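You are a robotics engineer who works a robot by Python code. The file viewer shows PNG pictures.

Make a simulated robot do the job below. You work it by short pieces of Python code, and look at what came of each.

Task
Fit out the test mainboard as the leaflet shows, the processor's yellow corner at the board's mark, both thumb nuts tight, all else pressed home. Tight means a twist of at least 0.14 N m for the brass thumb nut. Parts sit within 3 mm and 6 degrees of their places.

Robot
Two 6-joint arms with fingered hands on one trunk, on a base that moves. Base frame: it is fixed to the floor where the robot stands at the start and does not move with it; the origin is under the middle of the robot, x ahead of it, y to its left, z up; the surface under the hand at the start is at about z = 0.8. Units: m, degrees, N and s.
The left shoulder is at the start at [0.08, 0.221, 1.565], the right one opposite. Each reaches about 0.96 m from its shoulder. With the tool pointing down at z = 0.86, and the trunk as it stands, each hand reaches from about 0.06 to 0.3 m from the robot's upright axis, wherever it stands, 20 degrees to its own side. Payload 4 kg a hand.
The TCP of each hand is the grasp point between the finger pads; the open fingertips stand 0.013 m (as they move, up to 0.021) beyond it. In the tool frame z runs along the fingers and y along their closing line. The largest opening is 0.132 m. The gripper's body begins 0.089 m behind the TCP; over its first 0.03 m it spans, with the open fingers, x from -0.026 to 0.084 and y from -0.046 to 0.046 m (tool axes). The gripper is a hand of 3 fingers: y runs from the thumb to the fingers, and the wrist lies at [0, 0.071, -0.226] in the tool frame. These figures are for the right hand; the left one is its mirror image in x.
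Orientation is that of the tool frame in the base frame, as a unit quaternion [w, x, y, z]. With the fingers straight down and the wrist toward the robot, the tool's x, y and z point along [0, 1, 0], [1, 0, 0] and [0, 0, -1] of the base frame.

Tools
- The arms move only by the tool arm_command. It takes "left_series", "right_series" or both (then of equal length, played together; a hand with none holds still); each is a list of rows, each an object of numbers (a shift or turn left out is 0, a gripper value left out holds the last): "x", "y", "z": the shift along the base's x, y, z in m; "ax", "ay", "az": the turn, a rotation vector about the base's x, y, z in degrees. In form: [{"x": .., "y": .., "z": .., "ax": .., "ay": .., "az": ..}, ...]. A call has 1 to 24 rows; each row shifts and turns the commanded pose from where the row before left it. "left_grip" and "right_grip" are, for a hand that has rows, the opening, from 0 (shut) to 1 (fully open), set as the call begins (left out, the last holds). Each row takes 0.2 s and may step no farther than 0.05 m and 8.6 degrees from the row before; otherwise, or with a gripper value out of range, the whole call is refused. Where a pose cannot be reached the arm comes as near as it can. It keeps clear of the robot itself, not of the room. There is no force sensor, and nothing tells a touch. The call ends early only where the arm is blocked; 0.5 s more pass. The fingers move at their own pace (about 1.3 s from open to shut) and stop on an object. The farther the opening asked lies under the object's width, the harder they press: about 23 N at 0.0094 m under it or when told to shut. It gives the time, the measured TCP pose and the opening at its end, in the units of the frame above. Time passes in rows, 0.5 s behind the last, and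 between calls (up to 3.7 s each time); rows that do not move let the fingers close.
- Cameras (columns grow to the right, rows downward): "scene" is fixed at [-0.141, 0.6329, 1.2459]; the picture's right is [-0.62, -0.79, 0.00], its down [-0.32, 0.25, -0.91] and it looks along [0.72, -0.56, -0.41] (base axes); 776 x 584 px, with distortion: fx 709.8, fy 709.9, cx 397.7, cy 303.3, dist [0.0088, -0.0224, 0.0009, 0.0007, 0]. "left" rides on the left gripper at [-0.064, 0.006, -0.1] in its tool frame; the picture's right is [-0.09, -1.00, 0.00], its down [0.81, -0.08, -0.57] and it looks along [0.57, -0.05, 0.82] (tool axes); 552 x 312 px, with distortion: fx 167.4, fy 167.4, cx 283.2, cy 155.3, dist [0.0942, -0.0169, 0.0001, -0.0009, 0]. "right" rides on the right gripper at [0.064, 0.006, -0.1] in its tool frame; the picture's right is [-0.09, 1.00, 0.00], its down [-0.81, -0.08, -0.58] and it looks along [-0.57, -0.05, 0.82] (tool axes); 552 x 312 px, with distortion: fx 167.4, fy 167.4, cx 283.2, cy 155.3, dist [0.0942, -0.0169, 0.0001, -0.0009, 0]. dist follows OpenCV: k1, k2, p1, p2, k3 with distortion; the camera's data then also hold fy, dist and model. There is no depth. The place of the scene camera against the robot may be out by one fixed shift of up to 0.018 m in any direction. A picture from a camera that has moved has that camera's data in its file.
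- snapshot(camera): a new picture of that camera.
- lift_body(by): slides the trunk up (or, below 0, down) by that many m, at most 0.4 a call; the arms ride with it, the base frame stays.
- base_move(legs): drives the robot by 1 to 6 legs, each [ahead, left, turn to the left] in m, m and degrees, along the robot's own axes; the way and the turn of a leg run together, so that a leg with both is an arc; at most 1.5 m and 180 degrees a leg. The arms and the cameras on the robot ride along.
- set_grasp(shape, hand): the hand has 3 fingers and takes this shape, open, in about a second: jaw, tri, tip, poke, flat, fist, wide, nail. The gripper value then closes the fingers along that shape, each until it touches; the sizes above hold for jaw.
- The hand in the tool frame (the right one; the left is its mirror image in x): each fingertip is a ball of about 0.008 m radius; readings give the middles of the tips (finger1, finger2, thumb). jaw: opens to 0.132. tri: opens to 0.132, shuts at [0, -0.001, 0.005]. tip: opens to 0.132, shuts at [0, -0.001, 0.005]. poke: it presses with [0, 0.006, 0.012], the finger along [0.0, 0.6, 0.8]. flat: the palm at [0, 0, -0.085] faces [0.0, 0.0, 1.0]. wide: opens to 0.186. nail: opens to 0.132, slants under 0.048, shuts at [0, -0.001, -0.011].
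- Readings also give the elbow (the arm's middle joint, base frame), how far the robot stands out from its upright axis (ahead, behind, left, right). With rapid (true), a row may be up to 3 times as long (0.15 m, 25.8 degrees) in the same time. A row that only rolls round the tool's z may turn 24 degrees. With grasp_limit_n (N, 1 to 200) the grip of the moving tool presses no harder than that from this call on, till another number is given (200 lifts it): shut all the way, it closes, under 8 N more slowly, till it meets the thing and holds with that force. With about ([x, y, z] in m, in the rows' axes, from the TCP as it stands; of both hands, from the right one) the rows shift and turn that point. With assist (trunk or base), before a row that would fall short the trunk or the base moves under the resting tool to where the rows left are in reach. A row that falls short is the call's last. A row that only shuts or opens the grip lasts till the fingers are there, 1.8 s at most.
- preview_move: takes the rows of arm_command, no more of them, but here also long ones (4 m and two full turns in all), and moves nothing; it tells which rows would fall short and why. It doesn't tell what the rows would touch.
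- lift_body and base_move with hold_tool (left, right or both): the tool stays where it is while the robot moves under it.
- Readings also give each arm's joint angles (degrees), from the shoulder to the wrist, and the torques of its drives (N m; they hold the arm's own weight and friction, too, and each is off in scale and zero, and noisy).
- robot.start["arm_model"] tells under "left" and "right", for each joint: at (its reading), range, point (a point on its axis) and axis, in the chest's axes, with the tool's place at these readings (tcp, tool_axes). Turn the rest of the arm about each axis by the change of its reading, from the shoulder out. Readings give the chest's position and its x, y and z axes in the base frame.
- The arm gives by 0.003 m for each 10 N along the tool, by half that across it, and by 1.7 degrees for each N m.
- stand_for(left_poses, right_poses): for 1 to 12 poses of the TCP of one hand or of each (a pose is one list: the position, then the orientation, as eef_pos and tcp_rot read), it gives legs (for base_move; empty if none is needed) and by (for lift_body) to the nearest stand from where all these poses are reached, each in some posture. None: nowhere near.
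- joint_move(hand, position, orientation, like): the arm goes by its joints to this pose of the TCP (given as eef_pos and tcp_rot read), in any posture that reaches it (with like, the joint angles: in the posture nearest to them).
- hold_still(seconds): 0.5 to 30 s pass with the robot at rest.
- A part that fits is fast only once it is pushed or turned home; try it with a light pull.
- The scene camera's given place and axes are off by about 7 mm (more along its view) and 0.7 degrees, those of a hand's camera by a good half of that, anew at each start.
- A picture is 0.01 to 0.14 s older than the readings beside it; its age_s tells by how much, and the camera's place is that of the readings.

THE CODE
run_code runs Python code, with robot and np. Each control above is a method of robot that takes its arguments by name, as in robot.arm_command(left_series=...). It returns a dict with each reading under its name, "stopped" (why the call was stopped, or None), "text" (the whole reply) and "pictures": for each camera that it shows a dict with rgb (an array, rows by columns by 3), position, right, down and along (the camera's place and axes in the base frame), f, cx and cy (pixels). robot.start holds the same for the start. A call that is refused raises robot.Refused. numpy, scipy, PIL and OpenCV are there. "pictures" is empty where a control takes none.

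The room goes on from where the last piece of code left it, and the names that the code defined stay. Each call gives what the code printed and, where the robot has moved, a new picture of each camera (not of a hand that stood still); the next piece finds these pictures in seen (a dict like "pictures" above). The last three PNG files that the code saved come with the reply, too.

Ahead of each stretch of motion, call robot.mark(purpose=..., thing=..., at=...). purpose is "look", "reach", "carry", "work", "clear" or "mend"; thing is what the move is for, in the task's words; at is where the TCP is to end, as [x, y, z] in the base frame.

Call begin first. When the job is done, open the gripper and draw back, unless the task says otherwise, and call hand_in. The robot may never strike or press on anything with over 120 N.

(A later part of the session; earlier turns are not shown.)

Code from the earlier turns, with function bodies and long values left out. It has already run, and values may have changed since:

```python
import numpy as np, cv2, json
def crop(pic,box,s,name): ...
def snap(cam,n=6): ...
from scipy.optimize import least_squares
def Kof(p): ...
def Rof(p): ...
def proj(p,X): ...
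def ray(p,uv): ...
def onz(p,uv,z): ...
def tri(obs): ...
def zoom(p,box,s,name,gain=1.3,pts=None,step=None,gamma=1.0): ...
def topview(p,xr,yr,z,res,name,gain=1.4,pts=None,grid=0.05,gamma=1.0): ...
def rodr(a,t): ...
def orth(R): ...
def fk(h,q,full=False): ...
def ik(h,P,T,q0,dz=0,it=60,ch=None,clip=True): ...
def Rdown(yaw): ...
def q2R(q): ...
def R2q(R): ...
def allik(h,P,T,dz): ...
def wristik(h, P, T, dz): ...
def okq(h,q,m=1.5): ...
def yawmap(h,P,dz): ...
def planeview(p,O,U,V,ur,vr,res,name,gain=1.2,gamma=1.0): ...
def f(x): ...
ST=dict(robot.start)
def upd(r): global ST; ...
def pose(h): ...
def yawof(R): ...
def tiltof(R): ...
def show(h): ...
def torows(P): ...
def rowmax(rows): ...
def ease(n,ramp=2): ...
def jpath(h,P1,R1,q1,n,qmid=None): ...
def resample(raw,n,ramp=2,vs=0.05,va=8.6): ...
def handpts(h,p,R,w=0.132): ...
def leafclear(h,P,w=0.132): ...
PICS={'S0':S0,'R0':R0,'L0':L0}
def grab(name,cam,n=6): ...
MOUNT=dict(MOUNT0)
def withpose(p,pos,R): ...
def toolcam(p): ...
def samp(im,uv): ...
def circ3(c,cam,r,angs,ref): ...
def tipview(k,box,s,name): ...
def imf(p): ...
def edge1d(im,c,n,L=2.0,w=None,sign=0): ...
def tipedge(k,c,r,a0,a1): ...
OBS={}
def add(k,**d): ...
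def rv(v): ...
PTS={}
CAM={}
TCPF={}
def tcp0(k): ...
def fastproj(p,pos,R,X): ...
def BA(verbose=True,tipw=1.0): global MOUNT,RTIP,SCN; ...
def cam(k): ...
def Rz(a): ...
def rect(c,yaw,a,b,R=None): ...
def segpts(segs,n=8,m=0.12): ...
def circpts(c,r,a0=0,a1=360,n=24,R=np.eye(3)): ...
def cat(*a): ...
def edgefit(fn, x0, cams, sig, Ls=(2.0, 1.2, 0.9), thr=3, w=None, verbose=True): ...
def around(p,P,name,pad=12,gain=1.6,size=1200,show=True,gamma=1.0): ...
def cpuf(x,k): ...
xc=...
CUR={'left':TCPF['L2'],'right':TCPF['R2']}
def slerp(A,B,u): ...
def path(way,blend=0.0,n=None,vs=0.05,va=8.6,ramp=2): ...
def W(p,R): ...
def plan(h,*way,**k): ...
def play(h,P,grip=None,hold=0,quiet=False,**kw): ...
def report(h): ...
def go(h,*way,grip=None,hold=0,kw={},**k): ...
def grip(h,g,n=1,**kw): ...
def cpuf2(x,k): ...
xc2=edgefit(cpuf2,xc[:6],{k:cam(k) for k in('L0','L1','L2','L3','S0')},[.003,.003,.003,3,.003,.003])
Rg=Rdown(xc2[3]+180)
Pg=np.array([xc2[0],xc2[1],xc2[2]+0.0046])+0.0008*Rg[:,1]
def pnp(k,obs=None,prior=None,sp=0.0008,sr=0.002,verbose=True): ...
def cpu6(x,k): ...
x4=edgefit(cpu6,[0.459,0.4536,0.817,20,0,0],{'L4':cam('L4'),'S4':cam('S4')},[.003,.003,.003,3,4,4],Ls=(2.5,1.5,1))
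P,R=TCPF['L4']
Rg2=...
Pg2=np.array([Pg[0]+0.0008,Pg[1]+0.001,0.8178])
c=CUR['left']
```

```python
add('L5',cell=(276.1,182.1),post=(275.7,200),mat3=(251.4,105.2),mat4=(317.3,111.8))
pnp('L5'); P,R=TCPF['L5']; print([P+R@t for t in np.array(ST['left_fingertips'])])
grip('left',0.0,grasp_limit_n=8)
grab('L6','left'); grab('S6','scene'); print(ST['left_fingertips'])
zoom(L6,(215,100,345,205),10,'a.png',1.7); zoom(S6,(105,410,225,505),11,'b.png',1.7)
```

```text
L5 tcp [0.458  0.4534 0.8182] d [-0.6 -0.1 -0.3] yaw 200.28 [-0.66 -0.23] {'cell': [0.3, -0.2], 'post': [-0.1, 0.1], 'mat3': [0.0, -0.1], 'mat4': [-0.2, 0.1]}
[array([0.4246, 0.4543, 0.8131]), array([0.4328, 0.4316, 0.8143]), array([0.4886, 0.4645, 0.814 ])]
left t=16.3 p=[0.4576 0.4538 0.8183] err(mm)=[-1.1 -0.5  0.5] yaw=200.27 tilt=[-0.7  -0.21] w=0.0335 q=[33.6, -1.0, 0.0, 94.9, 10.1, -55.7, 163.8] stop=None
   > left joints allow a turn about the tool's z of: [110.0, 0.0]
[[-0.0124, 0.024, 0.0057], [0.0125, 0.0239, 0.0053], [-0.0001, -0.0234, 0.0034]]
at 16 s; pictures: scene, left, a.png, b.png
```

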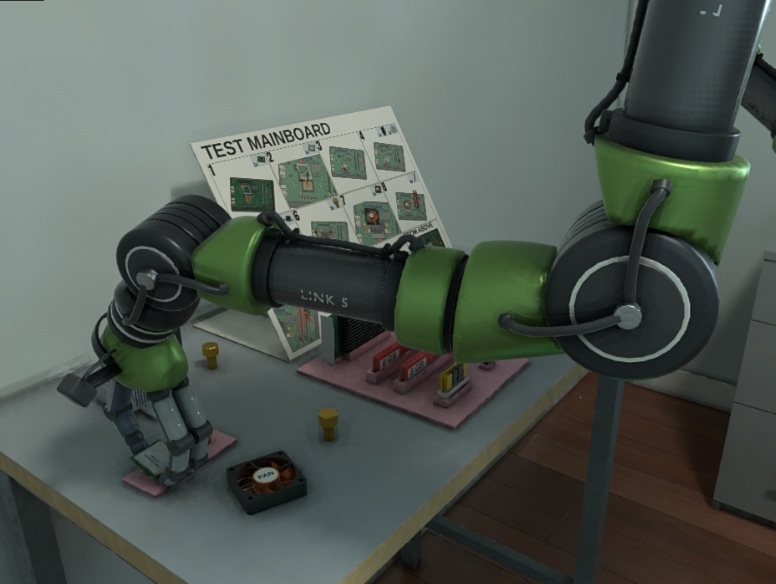

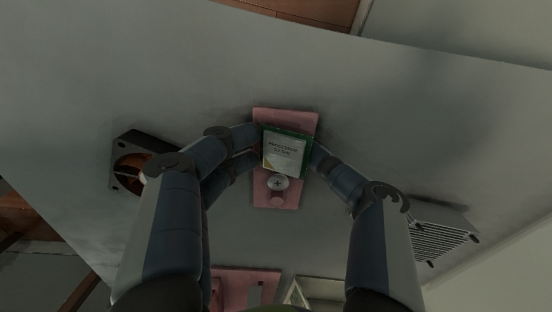

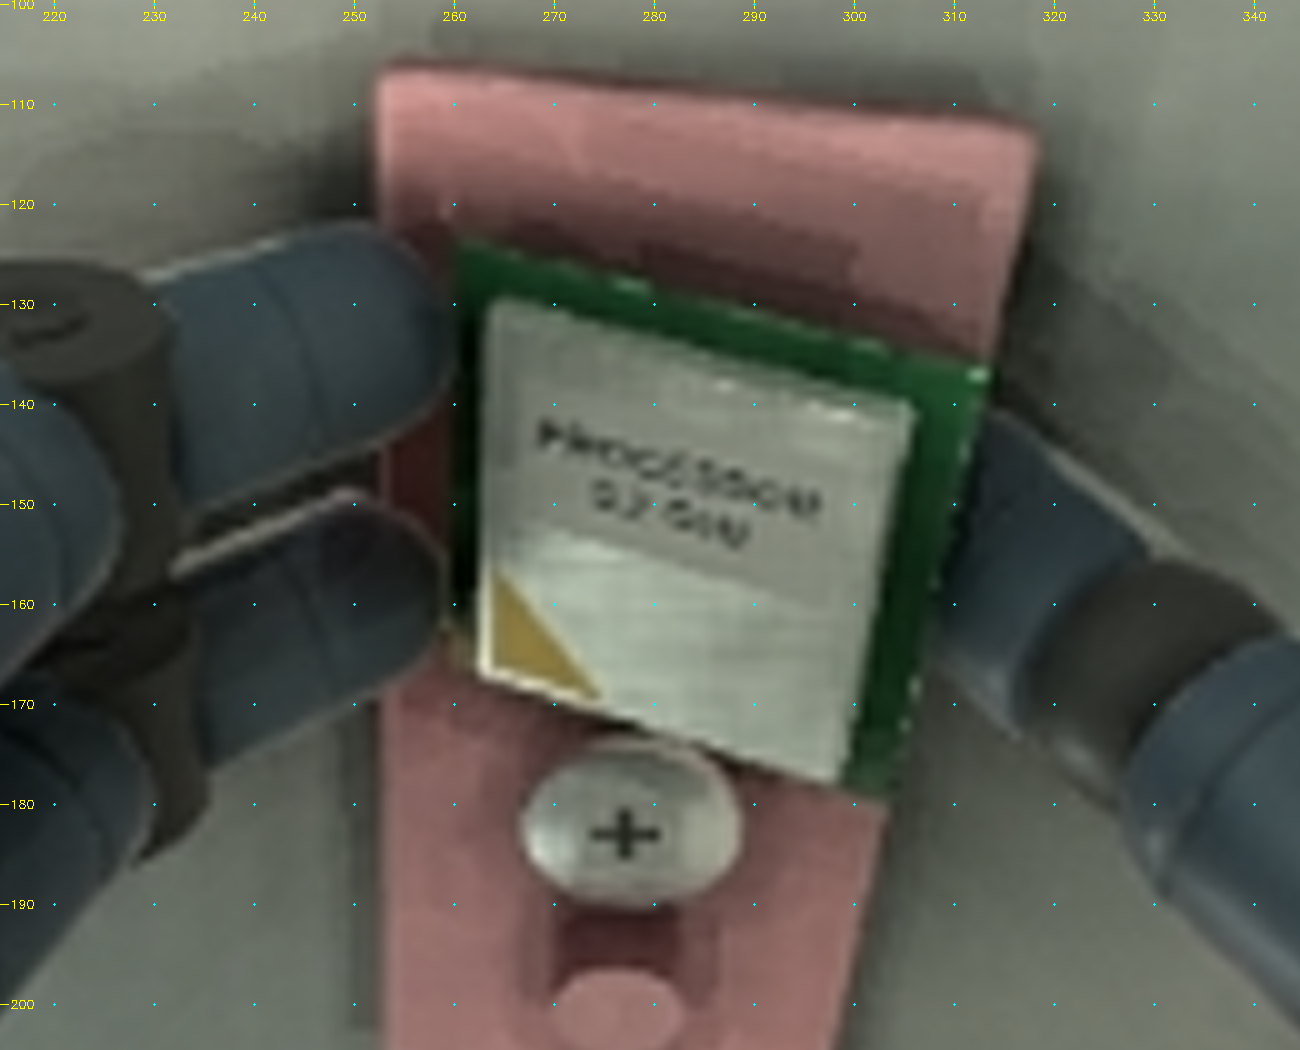

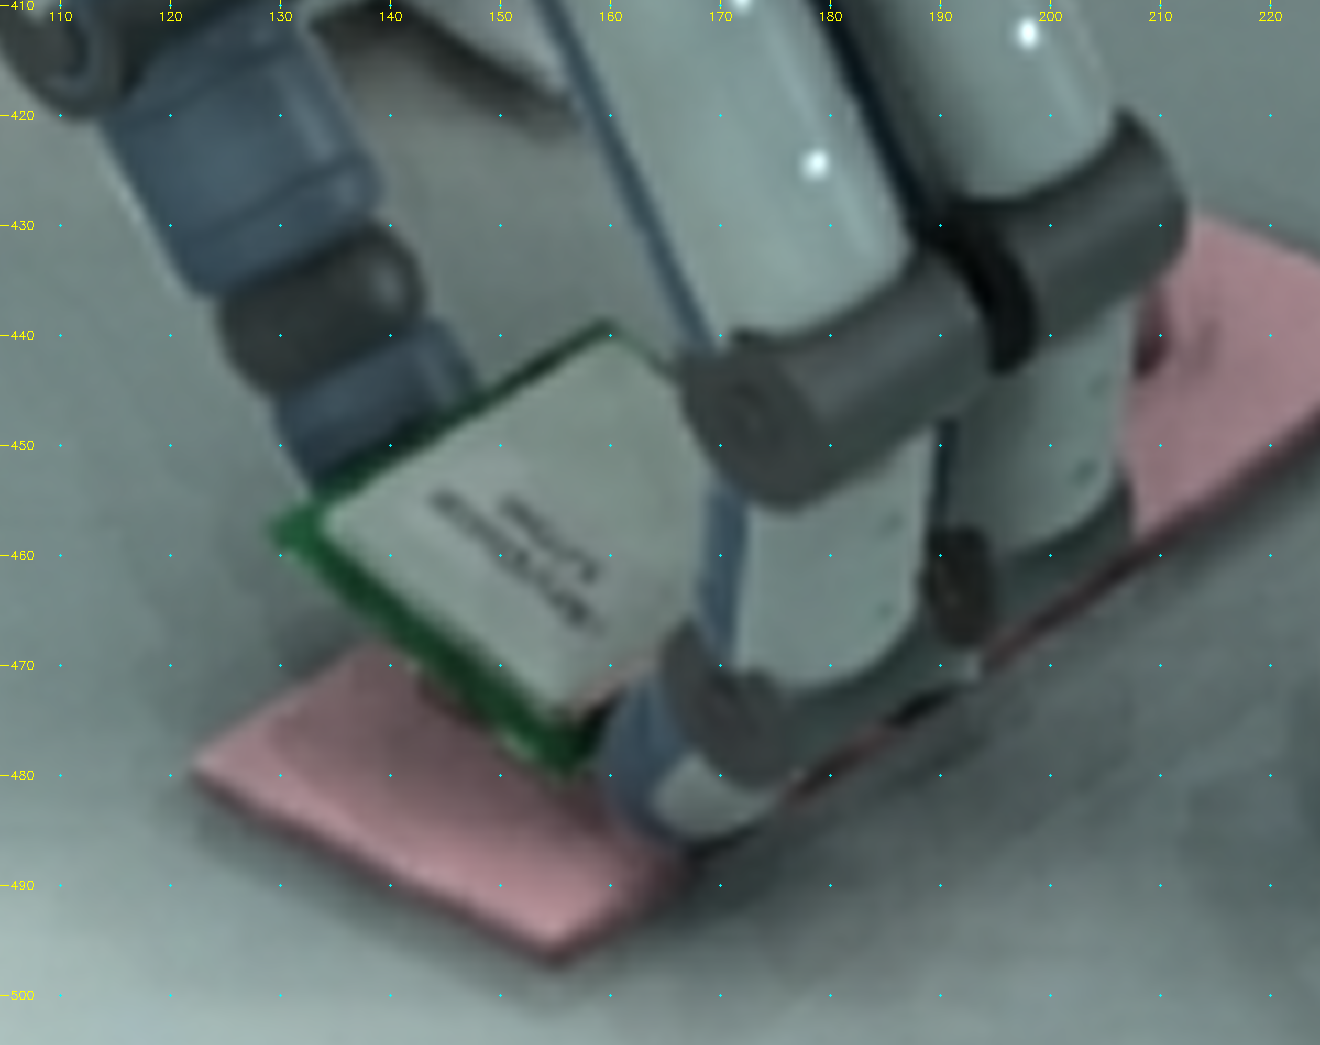

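```python
c=CUR['left']
play('left',[c,c,c]+plan('left',W(c[0]+[0,0,0.028],Rg),n=3)[1:],grip=0.36)
r=upd(robot.set_grasp(shape='nail',hand='left')); print(r['text'])
grab('L7','left'); grab('S7','scene')
zoom(L7,(130,80,430,230),5,'a.png',1.7); zoom(S7,(65,360,245,505),8,'b.png',1.7)
```

```text
left t=18.4 p=[0.4573 0.4543 0.846 ] err(mm)=[-1.4 -0.   0.2] yaw=200.36 tilt=[0.07 0.09] w=0.0467 q=[33.9, -1.4, 0.0, 99.9, 10.2, -59.6, 164.3] stop=None
   > left joints allow a turn about the tool's z of: [100.0, 0.0]
time: 19.3
left_eef_pos: [0.4575, 0.4545, 0.8461]
left_tcp_rot: [-0.001, 0.821, -0.571, 0.0]
left_width: 0.131
left_shape: nail
left_fingertips: [[-0.0114, 0.072, 0.0063], [0.0115, 0.073, 0.0064], [-0.0001, -0.0738, 0.0044]]
left_joint angles: [33.9, -1.3, 0.0, 99.9, 10.2, -59.7, 164.3]
left_joint torques: [0.33, 6.78, 0.24, 6.27, -0.03, 0.64, 0.22]
left_elbow: [0.105, 0.2368, 1.0578]
right_eef_pos: [0.4463, -0.3337, 0.9616]
right_tcp_rot: [0.0, -0.383, 0.924, 0.002]
right_width: 0.0401
right_shape: jaw
right_fingertips: [[0.0124, 0.028, 0.0059], [-0.0123, 0.0277, 0.005], [-0.0008, -0.0287, 0.0047]]
right_joint angles: [11.3, -5.5, 0.0, 123.9, -20.9, -84.0, -150.7]
right_joint torques: [0.66, 7.72, 0.06, 6.06, -0.21, 0.65, -0.22]
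right_elbow: [0.0821, -0.2174, 1.0581]
trunk travel left (down, up): [-0.688, 0.152]
robot x, y, heading: [-0.0013, -0.0026, -0.2]
stands out: [0.541, 0.29, 0.539, 0.398]
chest position: [0.0019, 0.0006, 1.4356]
chest axes: [[1.0, 0.0, -0.0016], [0.0, 1.0, -0.0003], [0.0016, 0.0003, 1.0]]
at 19 s; pictures: scene, left, a.png, b.png
```

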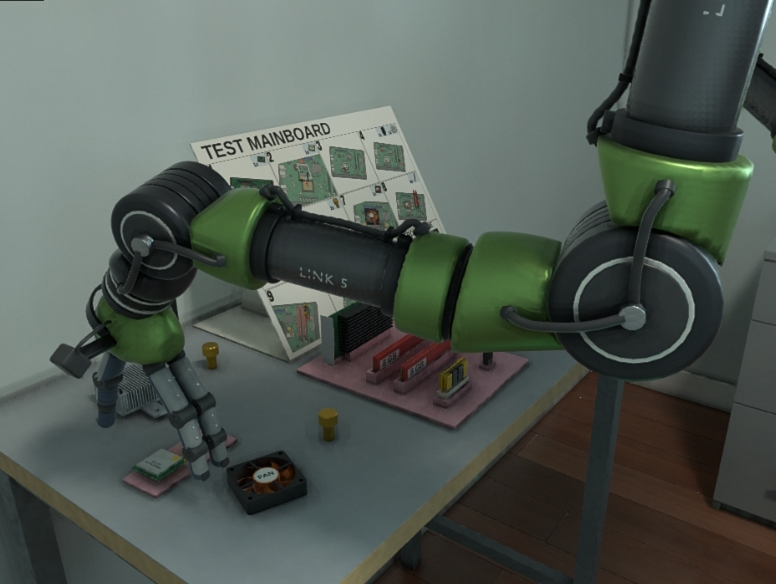

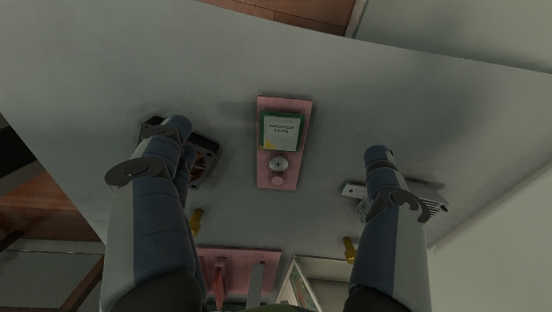

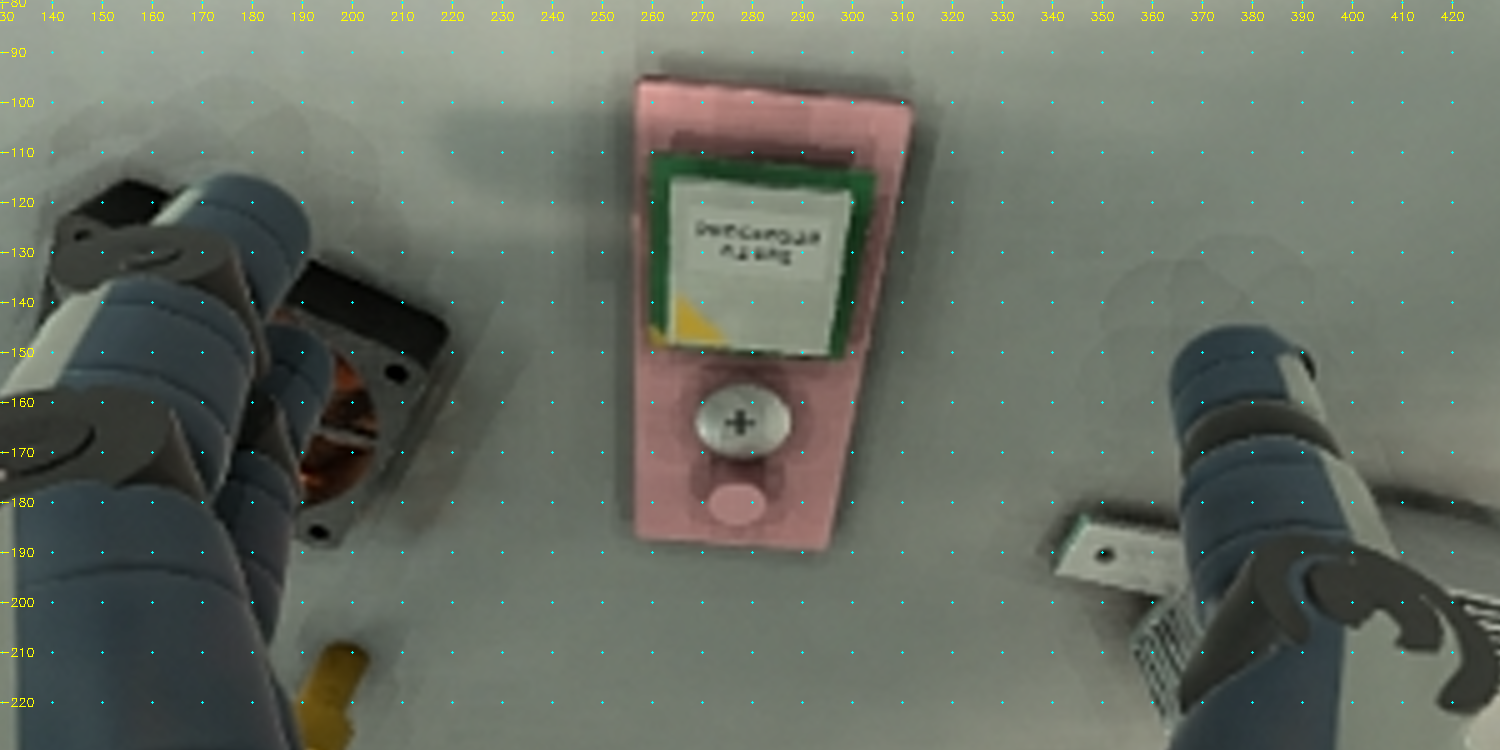

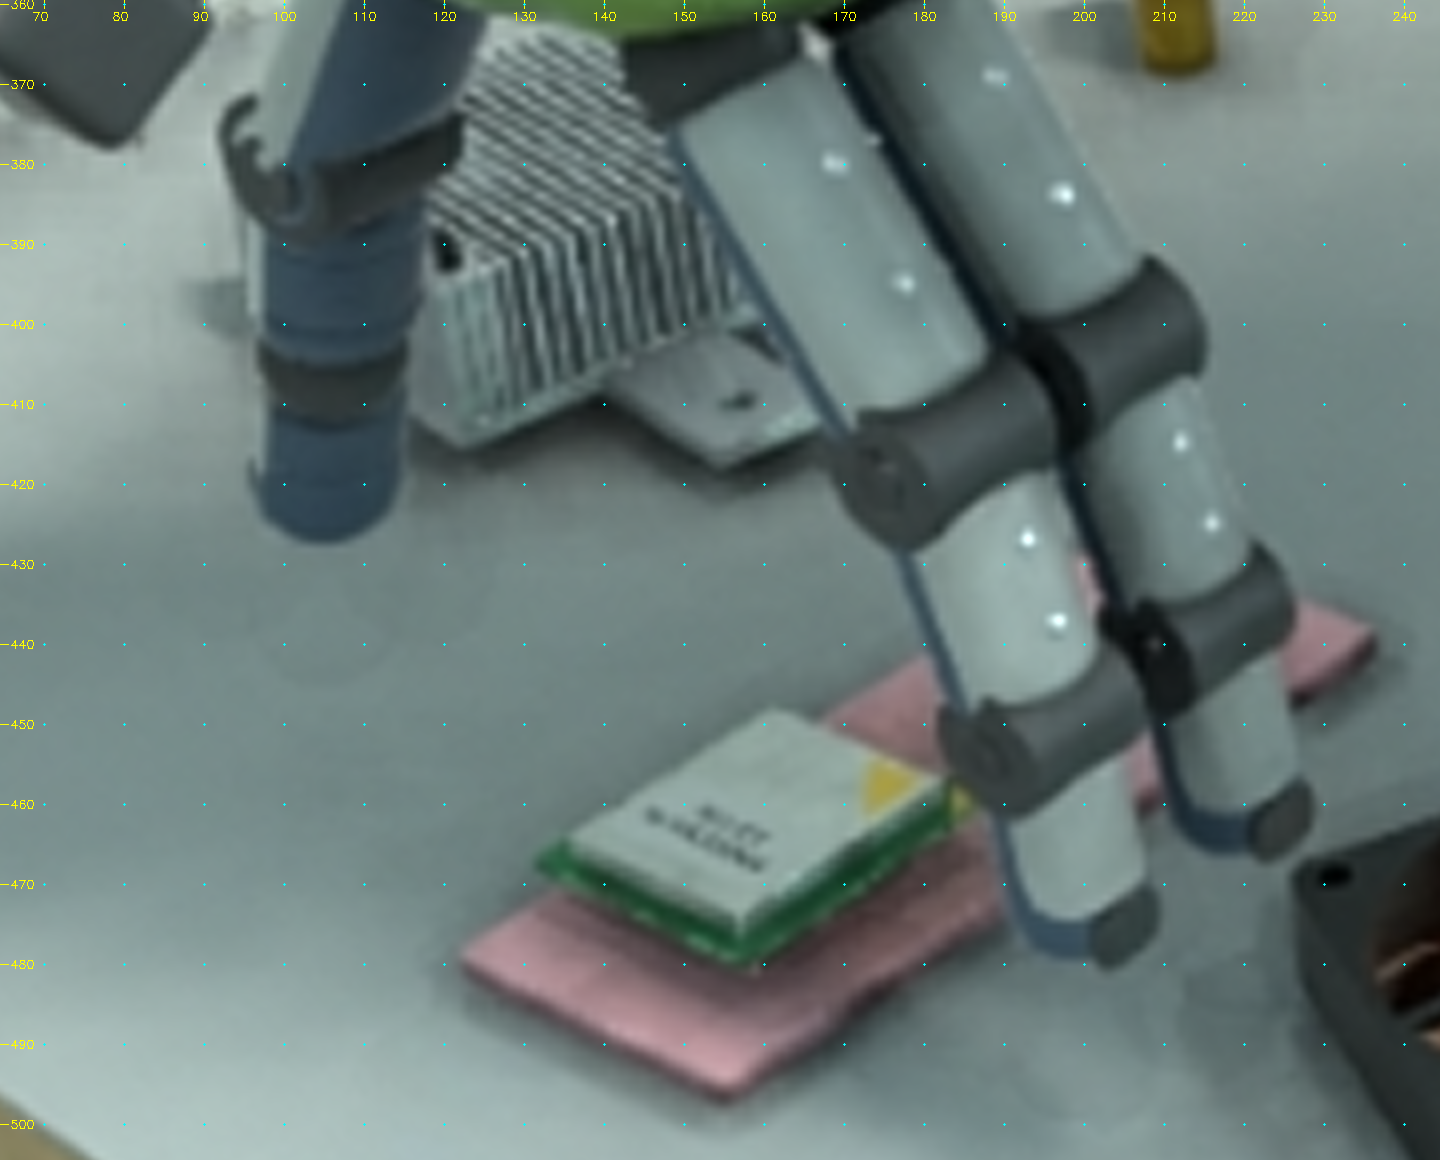

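```python
robot.mark(purpose='reach',thing='processor',at=[0.458,0.453,0.812])
grip('left',0.047/0.131); print(ST['left_fingertips'])
grab('L8','left'); grab('S8','scene')
zoom(L8,(190,100,370,230),8,'a.png',1.7); zoom(S8,(85,360,235,505),8,'b.png',1.7)
```

```text
left t=22.2 p=[0.4575 0.4545 0.8461] err(mm)=[-1.2  0.2  0.3] yaw=200.36 tilt=[0.07 0.09] w=0.0474 q=[33.9, -1.3, 0.0, 99.9, 10.2, -59.7, 164.3] stop=None
   > left joints allow a turn about the tool's z of: [100.0, 0.0]
[[-0.0118, 0.0318, -0.011], [0.0122, 0.0308, -0.0104], [-0.0008, -0.0332, -0.0122]]
at 22 s; pictures: scene, left, a.png, b.png
```

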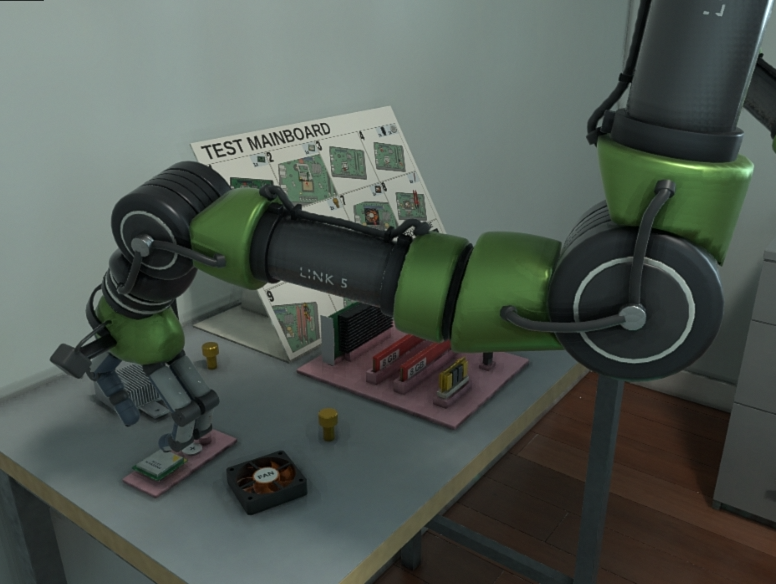

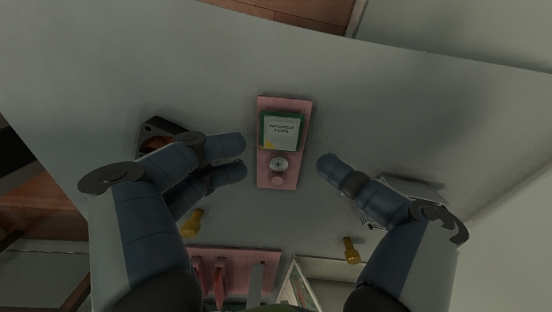

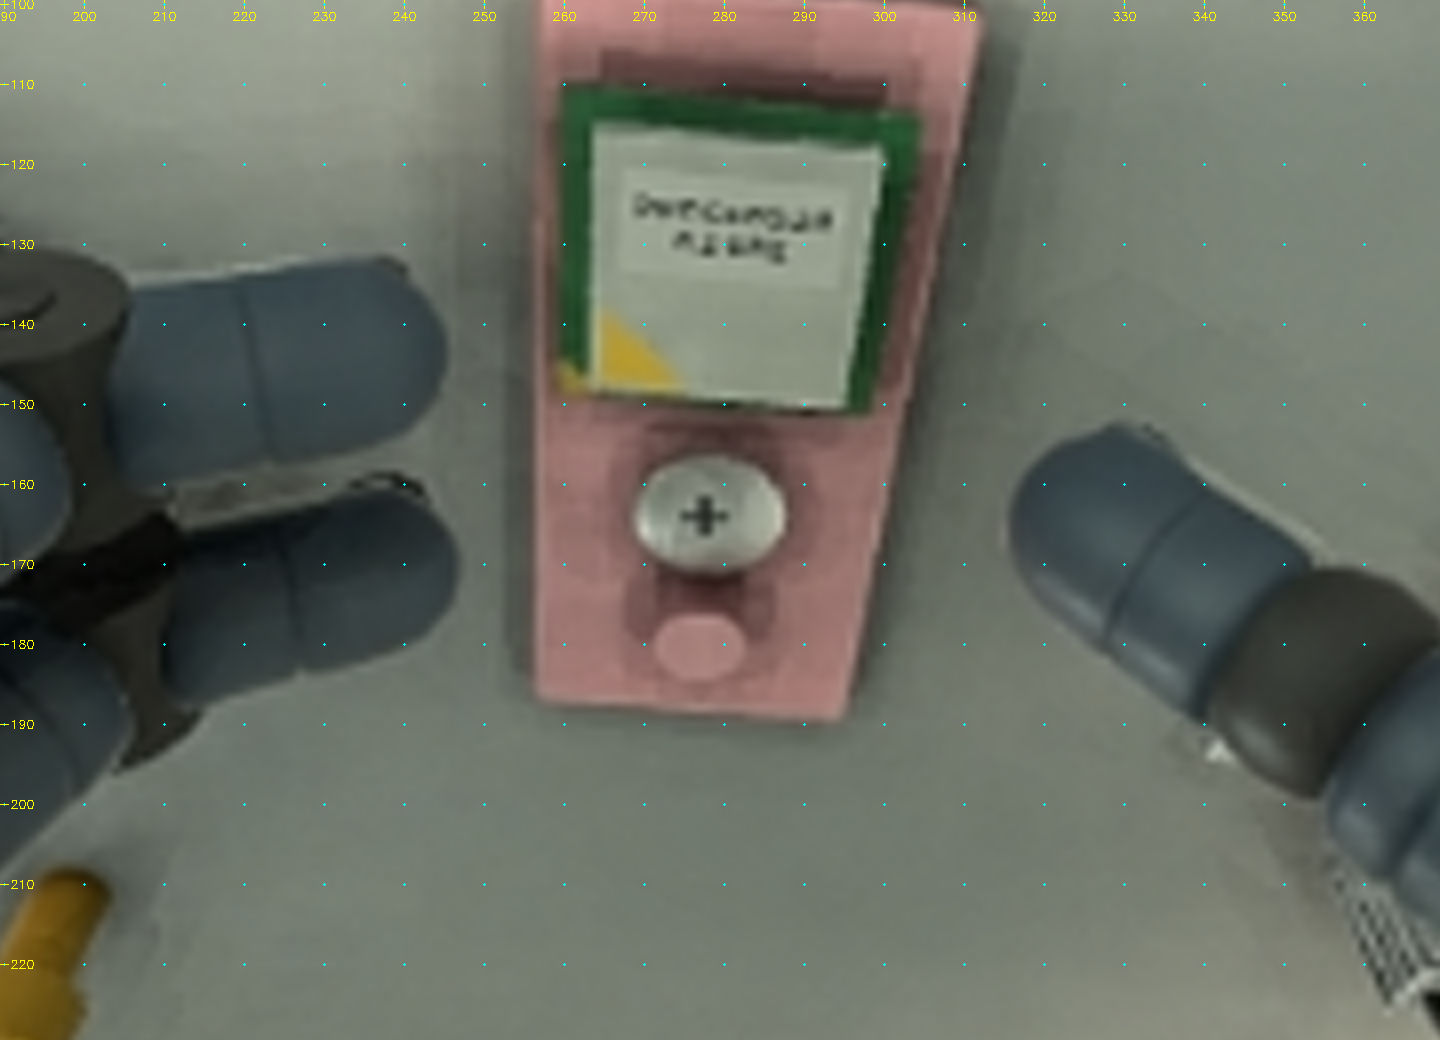

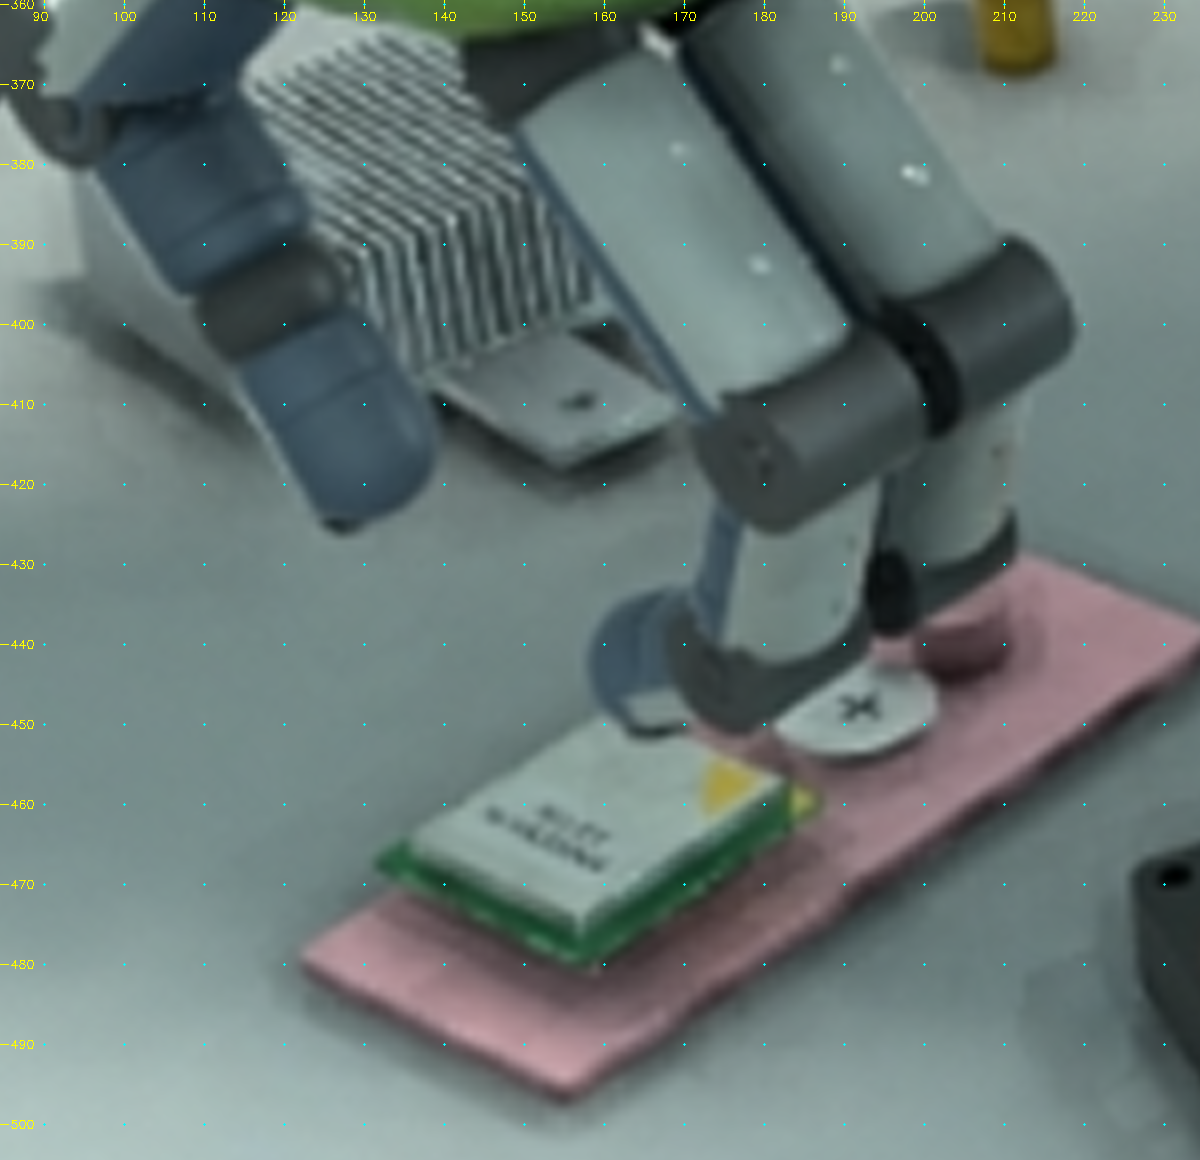

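```python
add('L8',cell=(277.6,164),post=(277,180.3),mat4=(312.5,99.9),mat1=(295.2,189.5),mat2=(256.6,186.9))
add('L5',cell=(276.1,182.1))
for n in ('ihs1','ihs2','ihs3','ihs4'): OBS[n].pop('L8',None)
pnp('L8')
xc3=edgefit(cpuf2,xc2,{k:cam(k) for k in('L8','S8')},[.003,.003,.0003,3,.0002,.0002],Ls=(2.5,1.5,1))
P,R=TCPF['L8']
for nm,a,b in (('thumb',(127.3,425.3),(331.5,152.7)),('f1',(165.5,451),(238,132))):
    X,e=tri([(cam('S8'),a),(cam('L8'),b)]); print(nm,R.T@(X-P),e)
def toolgrid(k,tcp,pts): return proj(cam(k),tcp[0]+np.array(pts)@tcp[1].T)
tp=np.array(ST['left_fingertips'])
def nailpts(t,dy,dz,s): return [[t[0]+x,t[1]-s*dy,t[2]+dz] for x in (-0.004,0,0.004)]
pts=sum([nailpts(t,0.001,0.010,np.sign(t[1])) for t in tp],[])
def ballpts(k,tcp,tp,r=0.008):
    c=cam(k); return np.vstack([proj(c,circ3(tcp[0]+tcp[1]@t,c['position'],r,np.linspace(0,2*np.pi,20),np.array([0,0,1.]))) for t in tp])
zoom(S8,(110,400,200,460),16,'a.png',2.2,np.vstack([toolgrid('S8',TCPF['L8'],pts),ballpts('S8',TCPF['L8'],tp)]),gamma=0.9)
zoom(L8,(215,122,345,185),12,'b.png',2.2,np.vstack([toolgrid('L8',TCPF['L8'],pts),ballpts('L8',TCPF['L8'],tp)]),gamma=0.9)
```

```text
L8 tcp [0.4573 0.4532 0.8454] d [ 0.  -0.7 -1.2] yaw 200.32 [0.07 0.06] {'cell': [0.1, -0.1], 'post': [0.1, 0.0], 'mat1': [-0.2, -0.1], 'mat2': [-0.0, -0.2], 'mat4': [-0.0, 0.2]}
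fit [0.45717, 0.45367, 0.81692, 20.46369, 0.03003, 0.03197] sd [8e-05, 9e-05, 0.0001, 0.33813, 0.0001, 0.00012] rms px 0.25 {'L8': '32/32', 'S8': '32/32'}
thumb [-0.0032 -0.0375 -0.0003] [[-0.3, 0.2], [-0.2, 0.4]]
f1 [-0.0146  0.0294 -0.0015] [[-0.3, 0.3], [-0.2, 0.6]]
at 22 s; pictures: a.png, b.png
```

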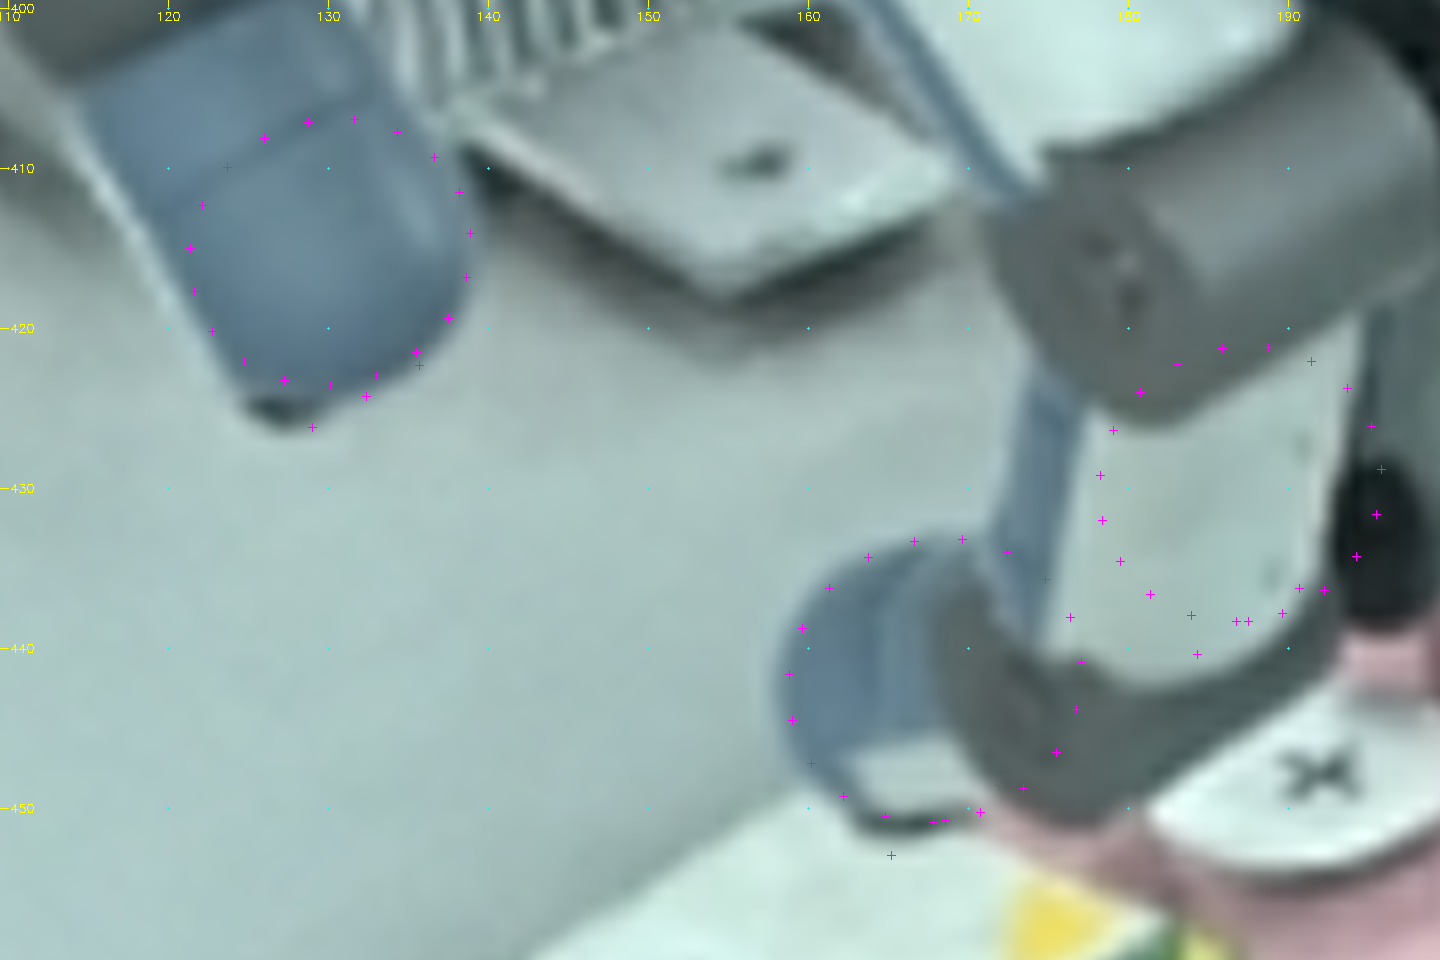

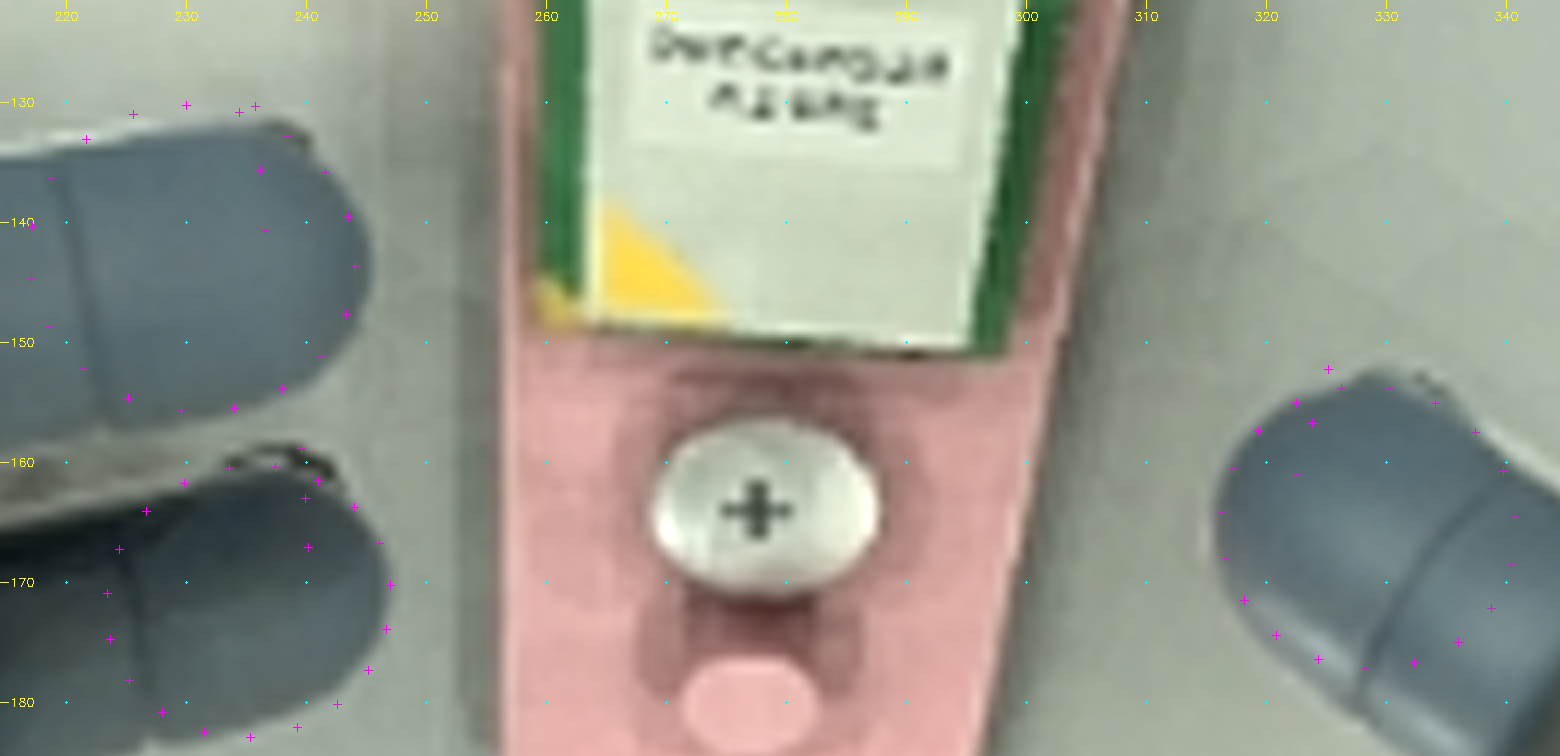

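```python
P,R=TCPF['L8']
for nm,a,b in (('thumb dip',(119,397),(355.5,185)),('f1 dip cap',(173.3,444),(193,137.5)),('thumb ball',(129.5,415.3),(327.8,165)),('f1 ball',(167,442),(232.5,144.3))):
    X,e=tri([(cam('S8'),a),(cam('L8'),b)]); print(nm,R.T@(X-P),e)
def onx(k,uv,x):
    c=toolcam(PICS[k]); d=ray(c,uv)[0]; return c['position']+d*(x-c['position'][0])/d[0]
for nm,uv,xs in (('f2 nail corner',(242.8,162),(0.006,0.008,0.010)),('f2 nail side',(238,159),(0.006,0.007)),('f1 nail corner',(240.2,134),(-0.018,-0.016)),('th nail',(329,152.5),(-0.006,-0.005)),('th nail2',(335.5,155.5),(-0.006,-0.005))):
    print(nm,[onx('L8',uv,x) for x in xs])
L8b=grab('L8b','left',24); S8b=grab('S8b','scene',10)
zoom(L8b,(222,125,256,185),20,'a.png',2.2,gamma=0.7); zoom(L8b,(310,145,350,185),24,'b.png',2.2,gamma=0.7); zoom(S7,(180,440,235,485),22,'c.png',1.7)
```

```text
thumb dip [-0.0005 -0.046  -0.0288] [[0.1, -0.2], [0.0, -0.3]]
f1 dip cap [-0.0193  0.0489 -0.0198] [[0.2, -0.3], [0.1, -0.6]]
thumb ball [-0.002  -0.0324 -0.0132] [[0.1, -0.1], [0.0, -0.2]]
f1 ball [-0.0116  0.0308 -0.011 ] [[0.4, -0.4], [0.2, -0.8]]
f2 nail corner [array([ 0.006 ,  0.0261, -0.0067]), array([ 0.008 ,  0.0267, -0.0042]), array([ 0.01  ,  0.0273, -0.0016])]
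f2 nail side [array([ 0.006 ,  0.0302, -0.0036]), array([ 0.007 ,  0.0305, -0.0023])]
f1 nail corner [array([-0.018 ,  0.0261, -0.0094]), array([-0.016 ,  0.0269, -0.0058])]
th nail [array([-0.006 , -0.0343, -0.004 ]), array([-0.005 , -0.0349, -0.0024])]
th nail2 [array([-0.006 , -0.038 , -0.0071]), array([-0.005 , -0.0387, -0.0056])]
at 22 s; pictures: a.png, b.png, c.png
```

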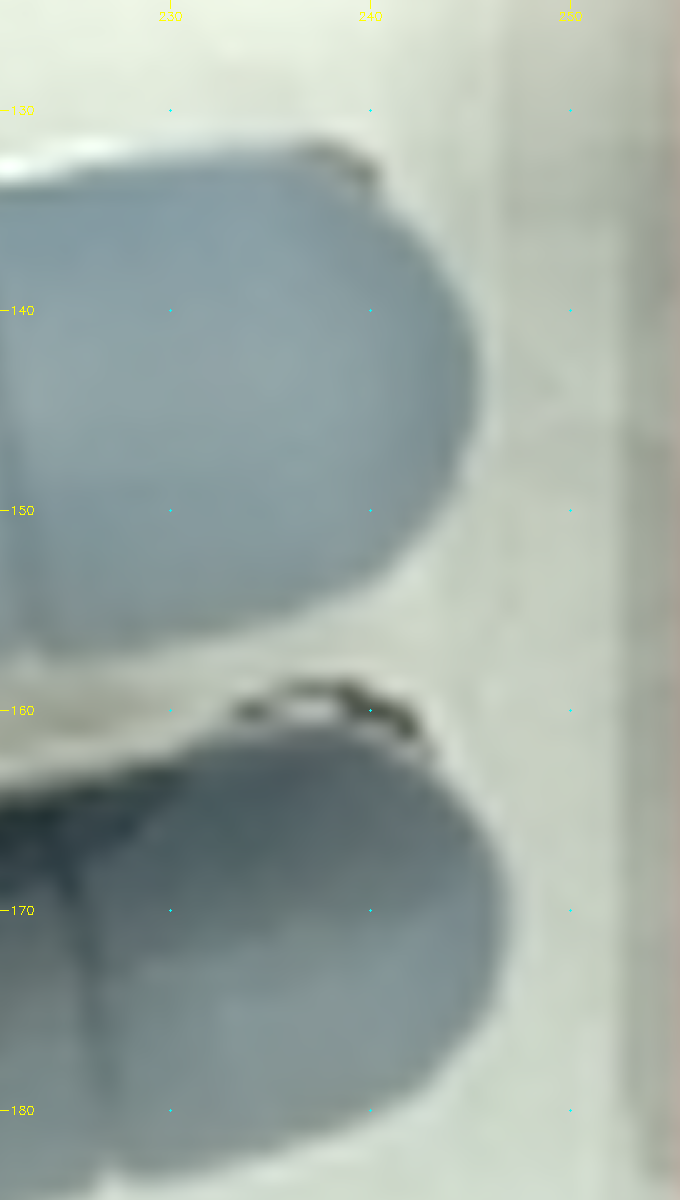

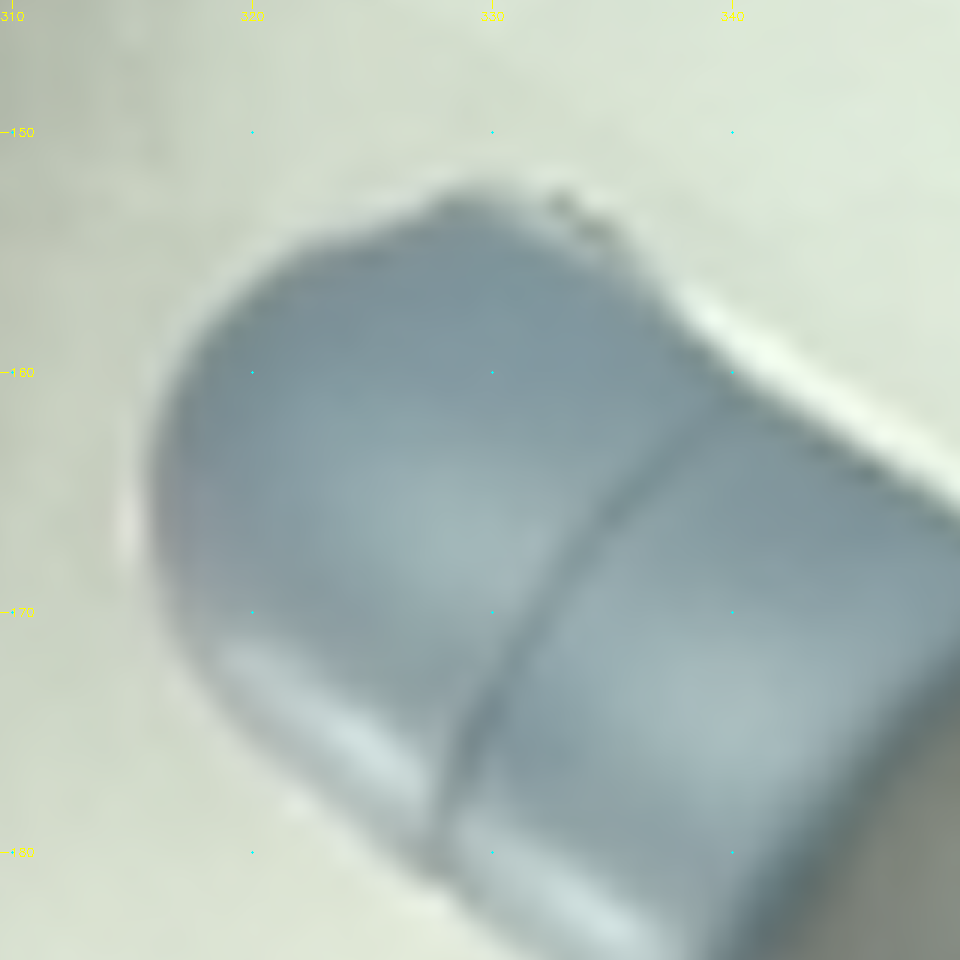

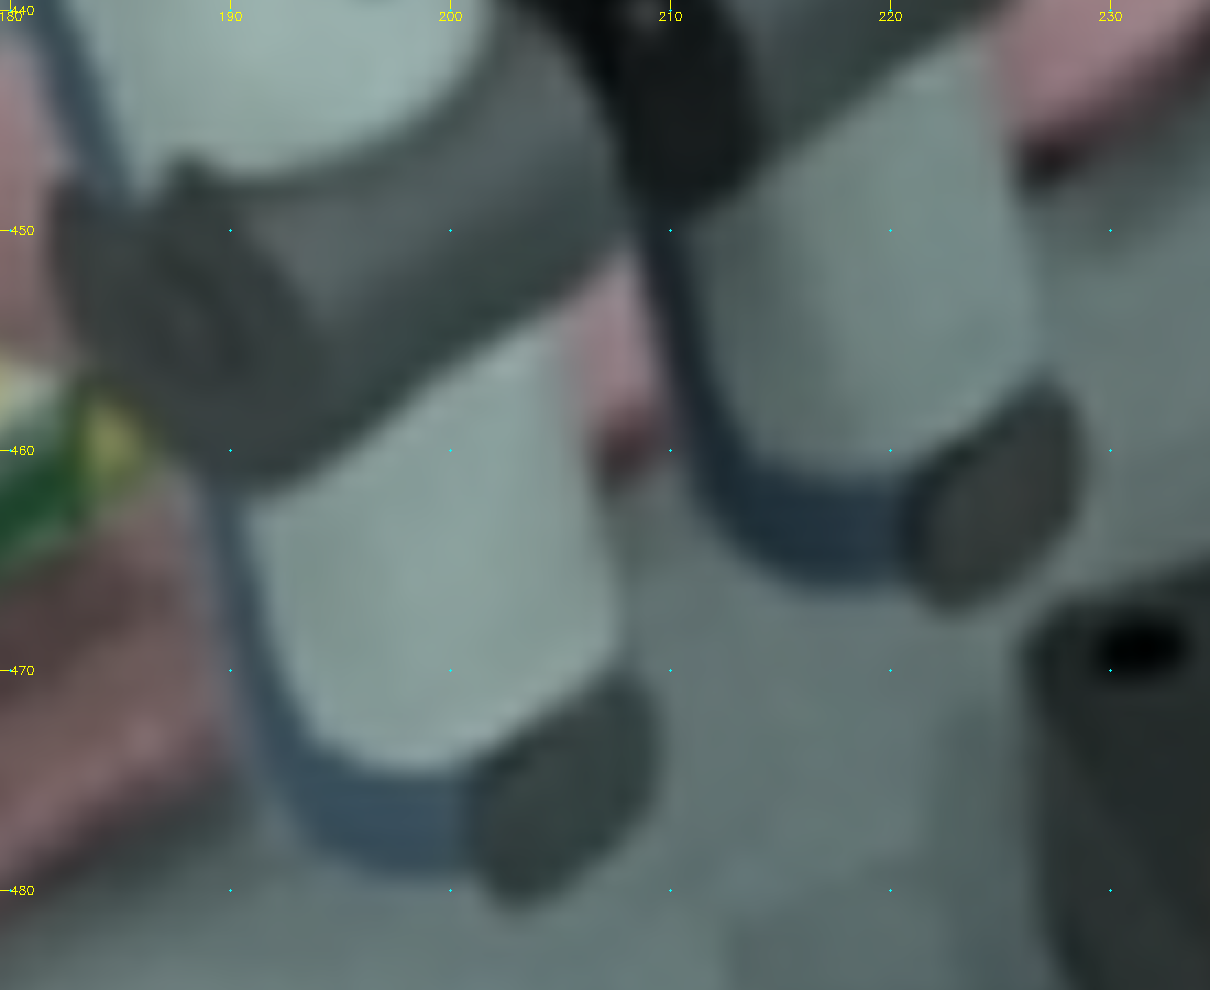

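```python
CUR['left']=TCPF['L8']
def tilted(yaw,thumbdown=0.0,camdown=0.0):
    R=Rdown(yaw); A=rodr(R[:,0],np.radians(thumbdown))
    if (A@R)[2,1]*thumbdown<0: A=A.T
    return rodr(R[:,1],np.radians(camdown))@A@R
Rn=tilted(200.45,1.0); print(tiltof(Rn))
cc=np.array([xc3[0],xc3[1],0.8167]); Pn=cc+0.003*Rdown(200.45)[:,1]
go('left',W([Pn[0],Pn[1],0.8225],Rn),grip=0.0197/0.131,vs=0.008); print(ST['left_fingertips'])
grab('L9','left',10); grab('S9','scene')
zoom(L9,(225,105,335,205),12,'a.png',2.0); zoom(S9,(110,420,210,500),14,'b.png',2.0)
```

```text
[-0.9369 -0.3494]
left t=23.8 p=[0.4547 0.4531 0.8231] err(mm)=[0.3 0.5 0.6] yaw=200.36 tilt=[-0.8  -0.14] w=0.0199 q=[33.9, -1.3, 0.0, 96.3, 10.1, -56.8, 163.7] stop=None
   > left joints allow a turn about the tool's z of: [110.0, 0.0]
[[-0.0119, 0.0175, -0.0099], [0.0117, 0.0184, -0.0111], [0.0007, -0.0185, -0.0123]]
at 24 s; pictures: scene, left, a.png, b.png
```

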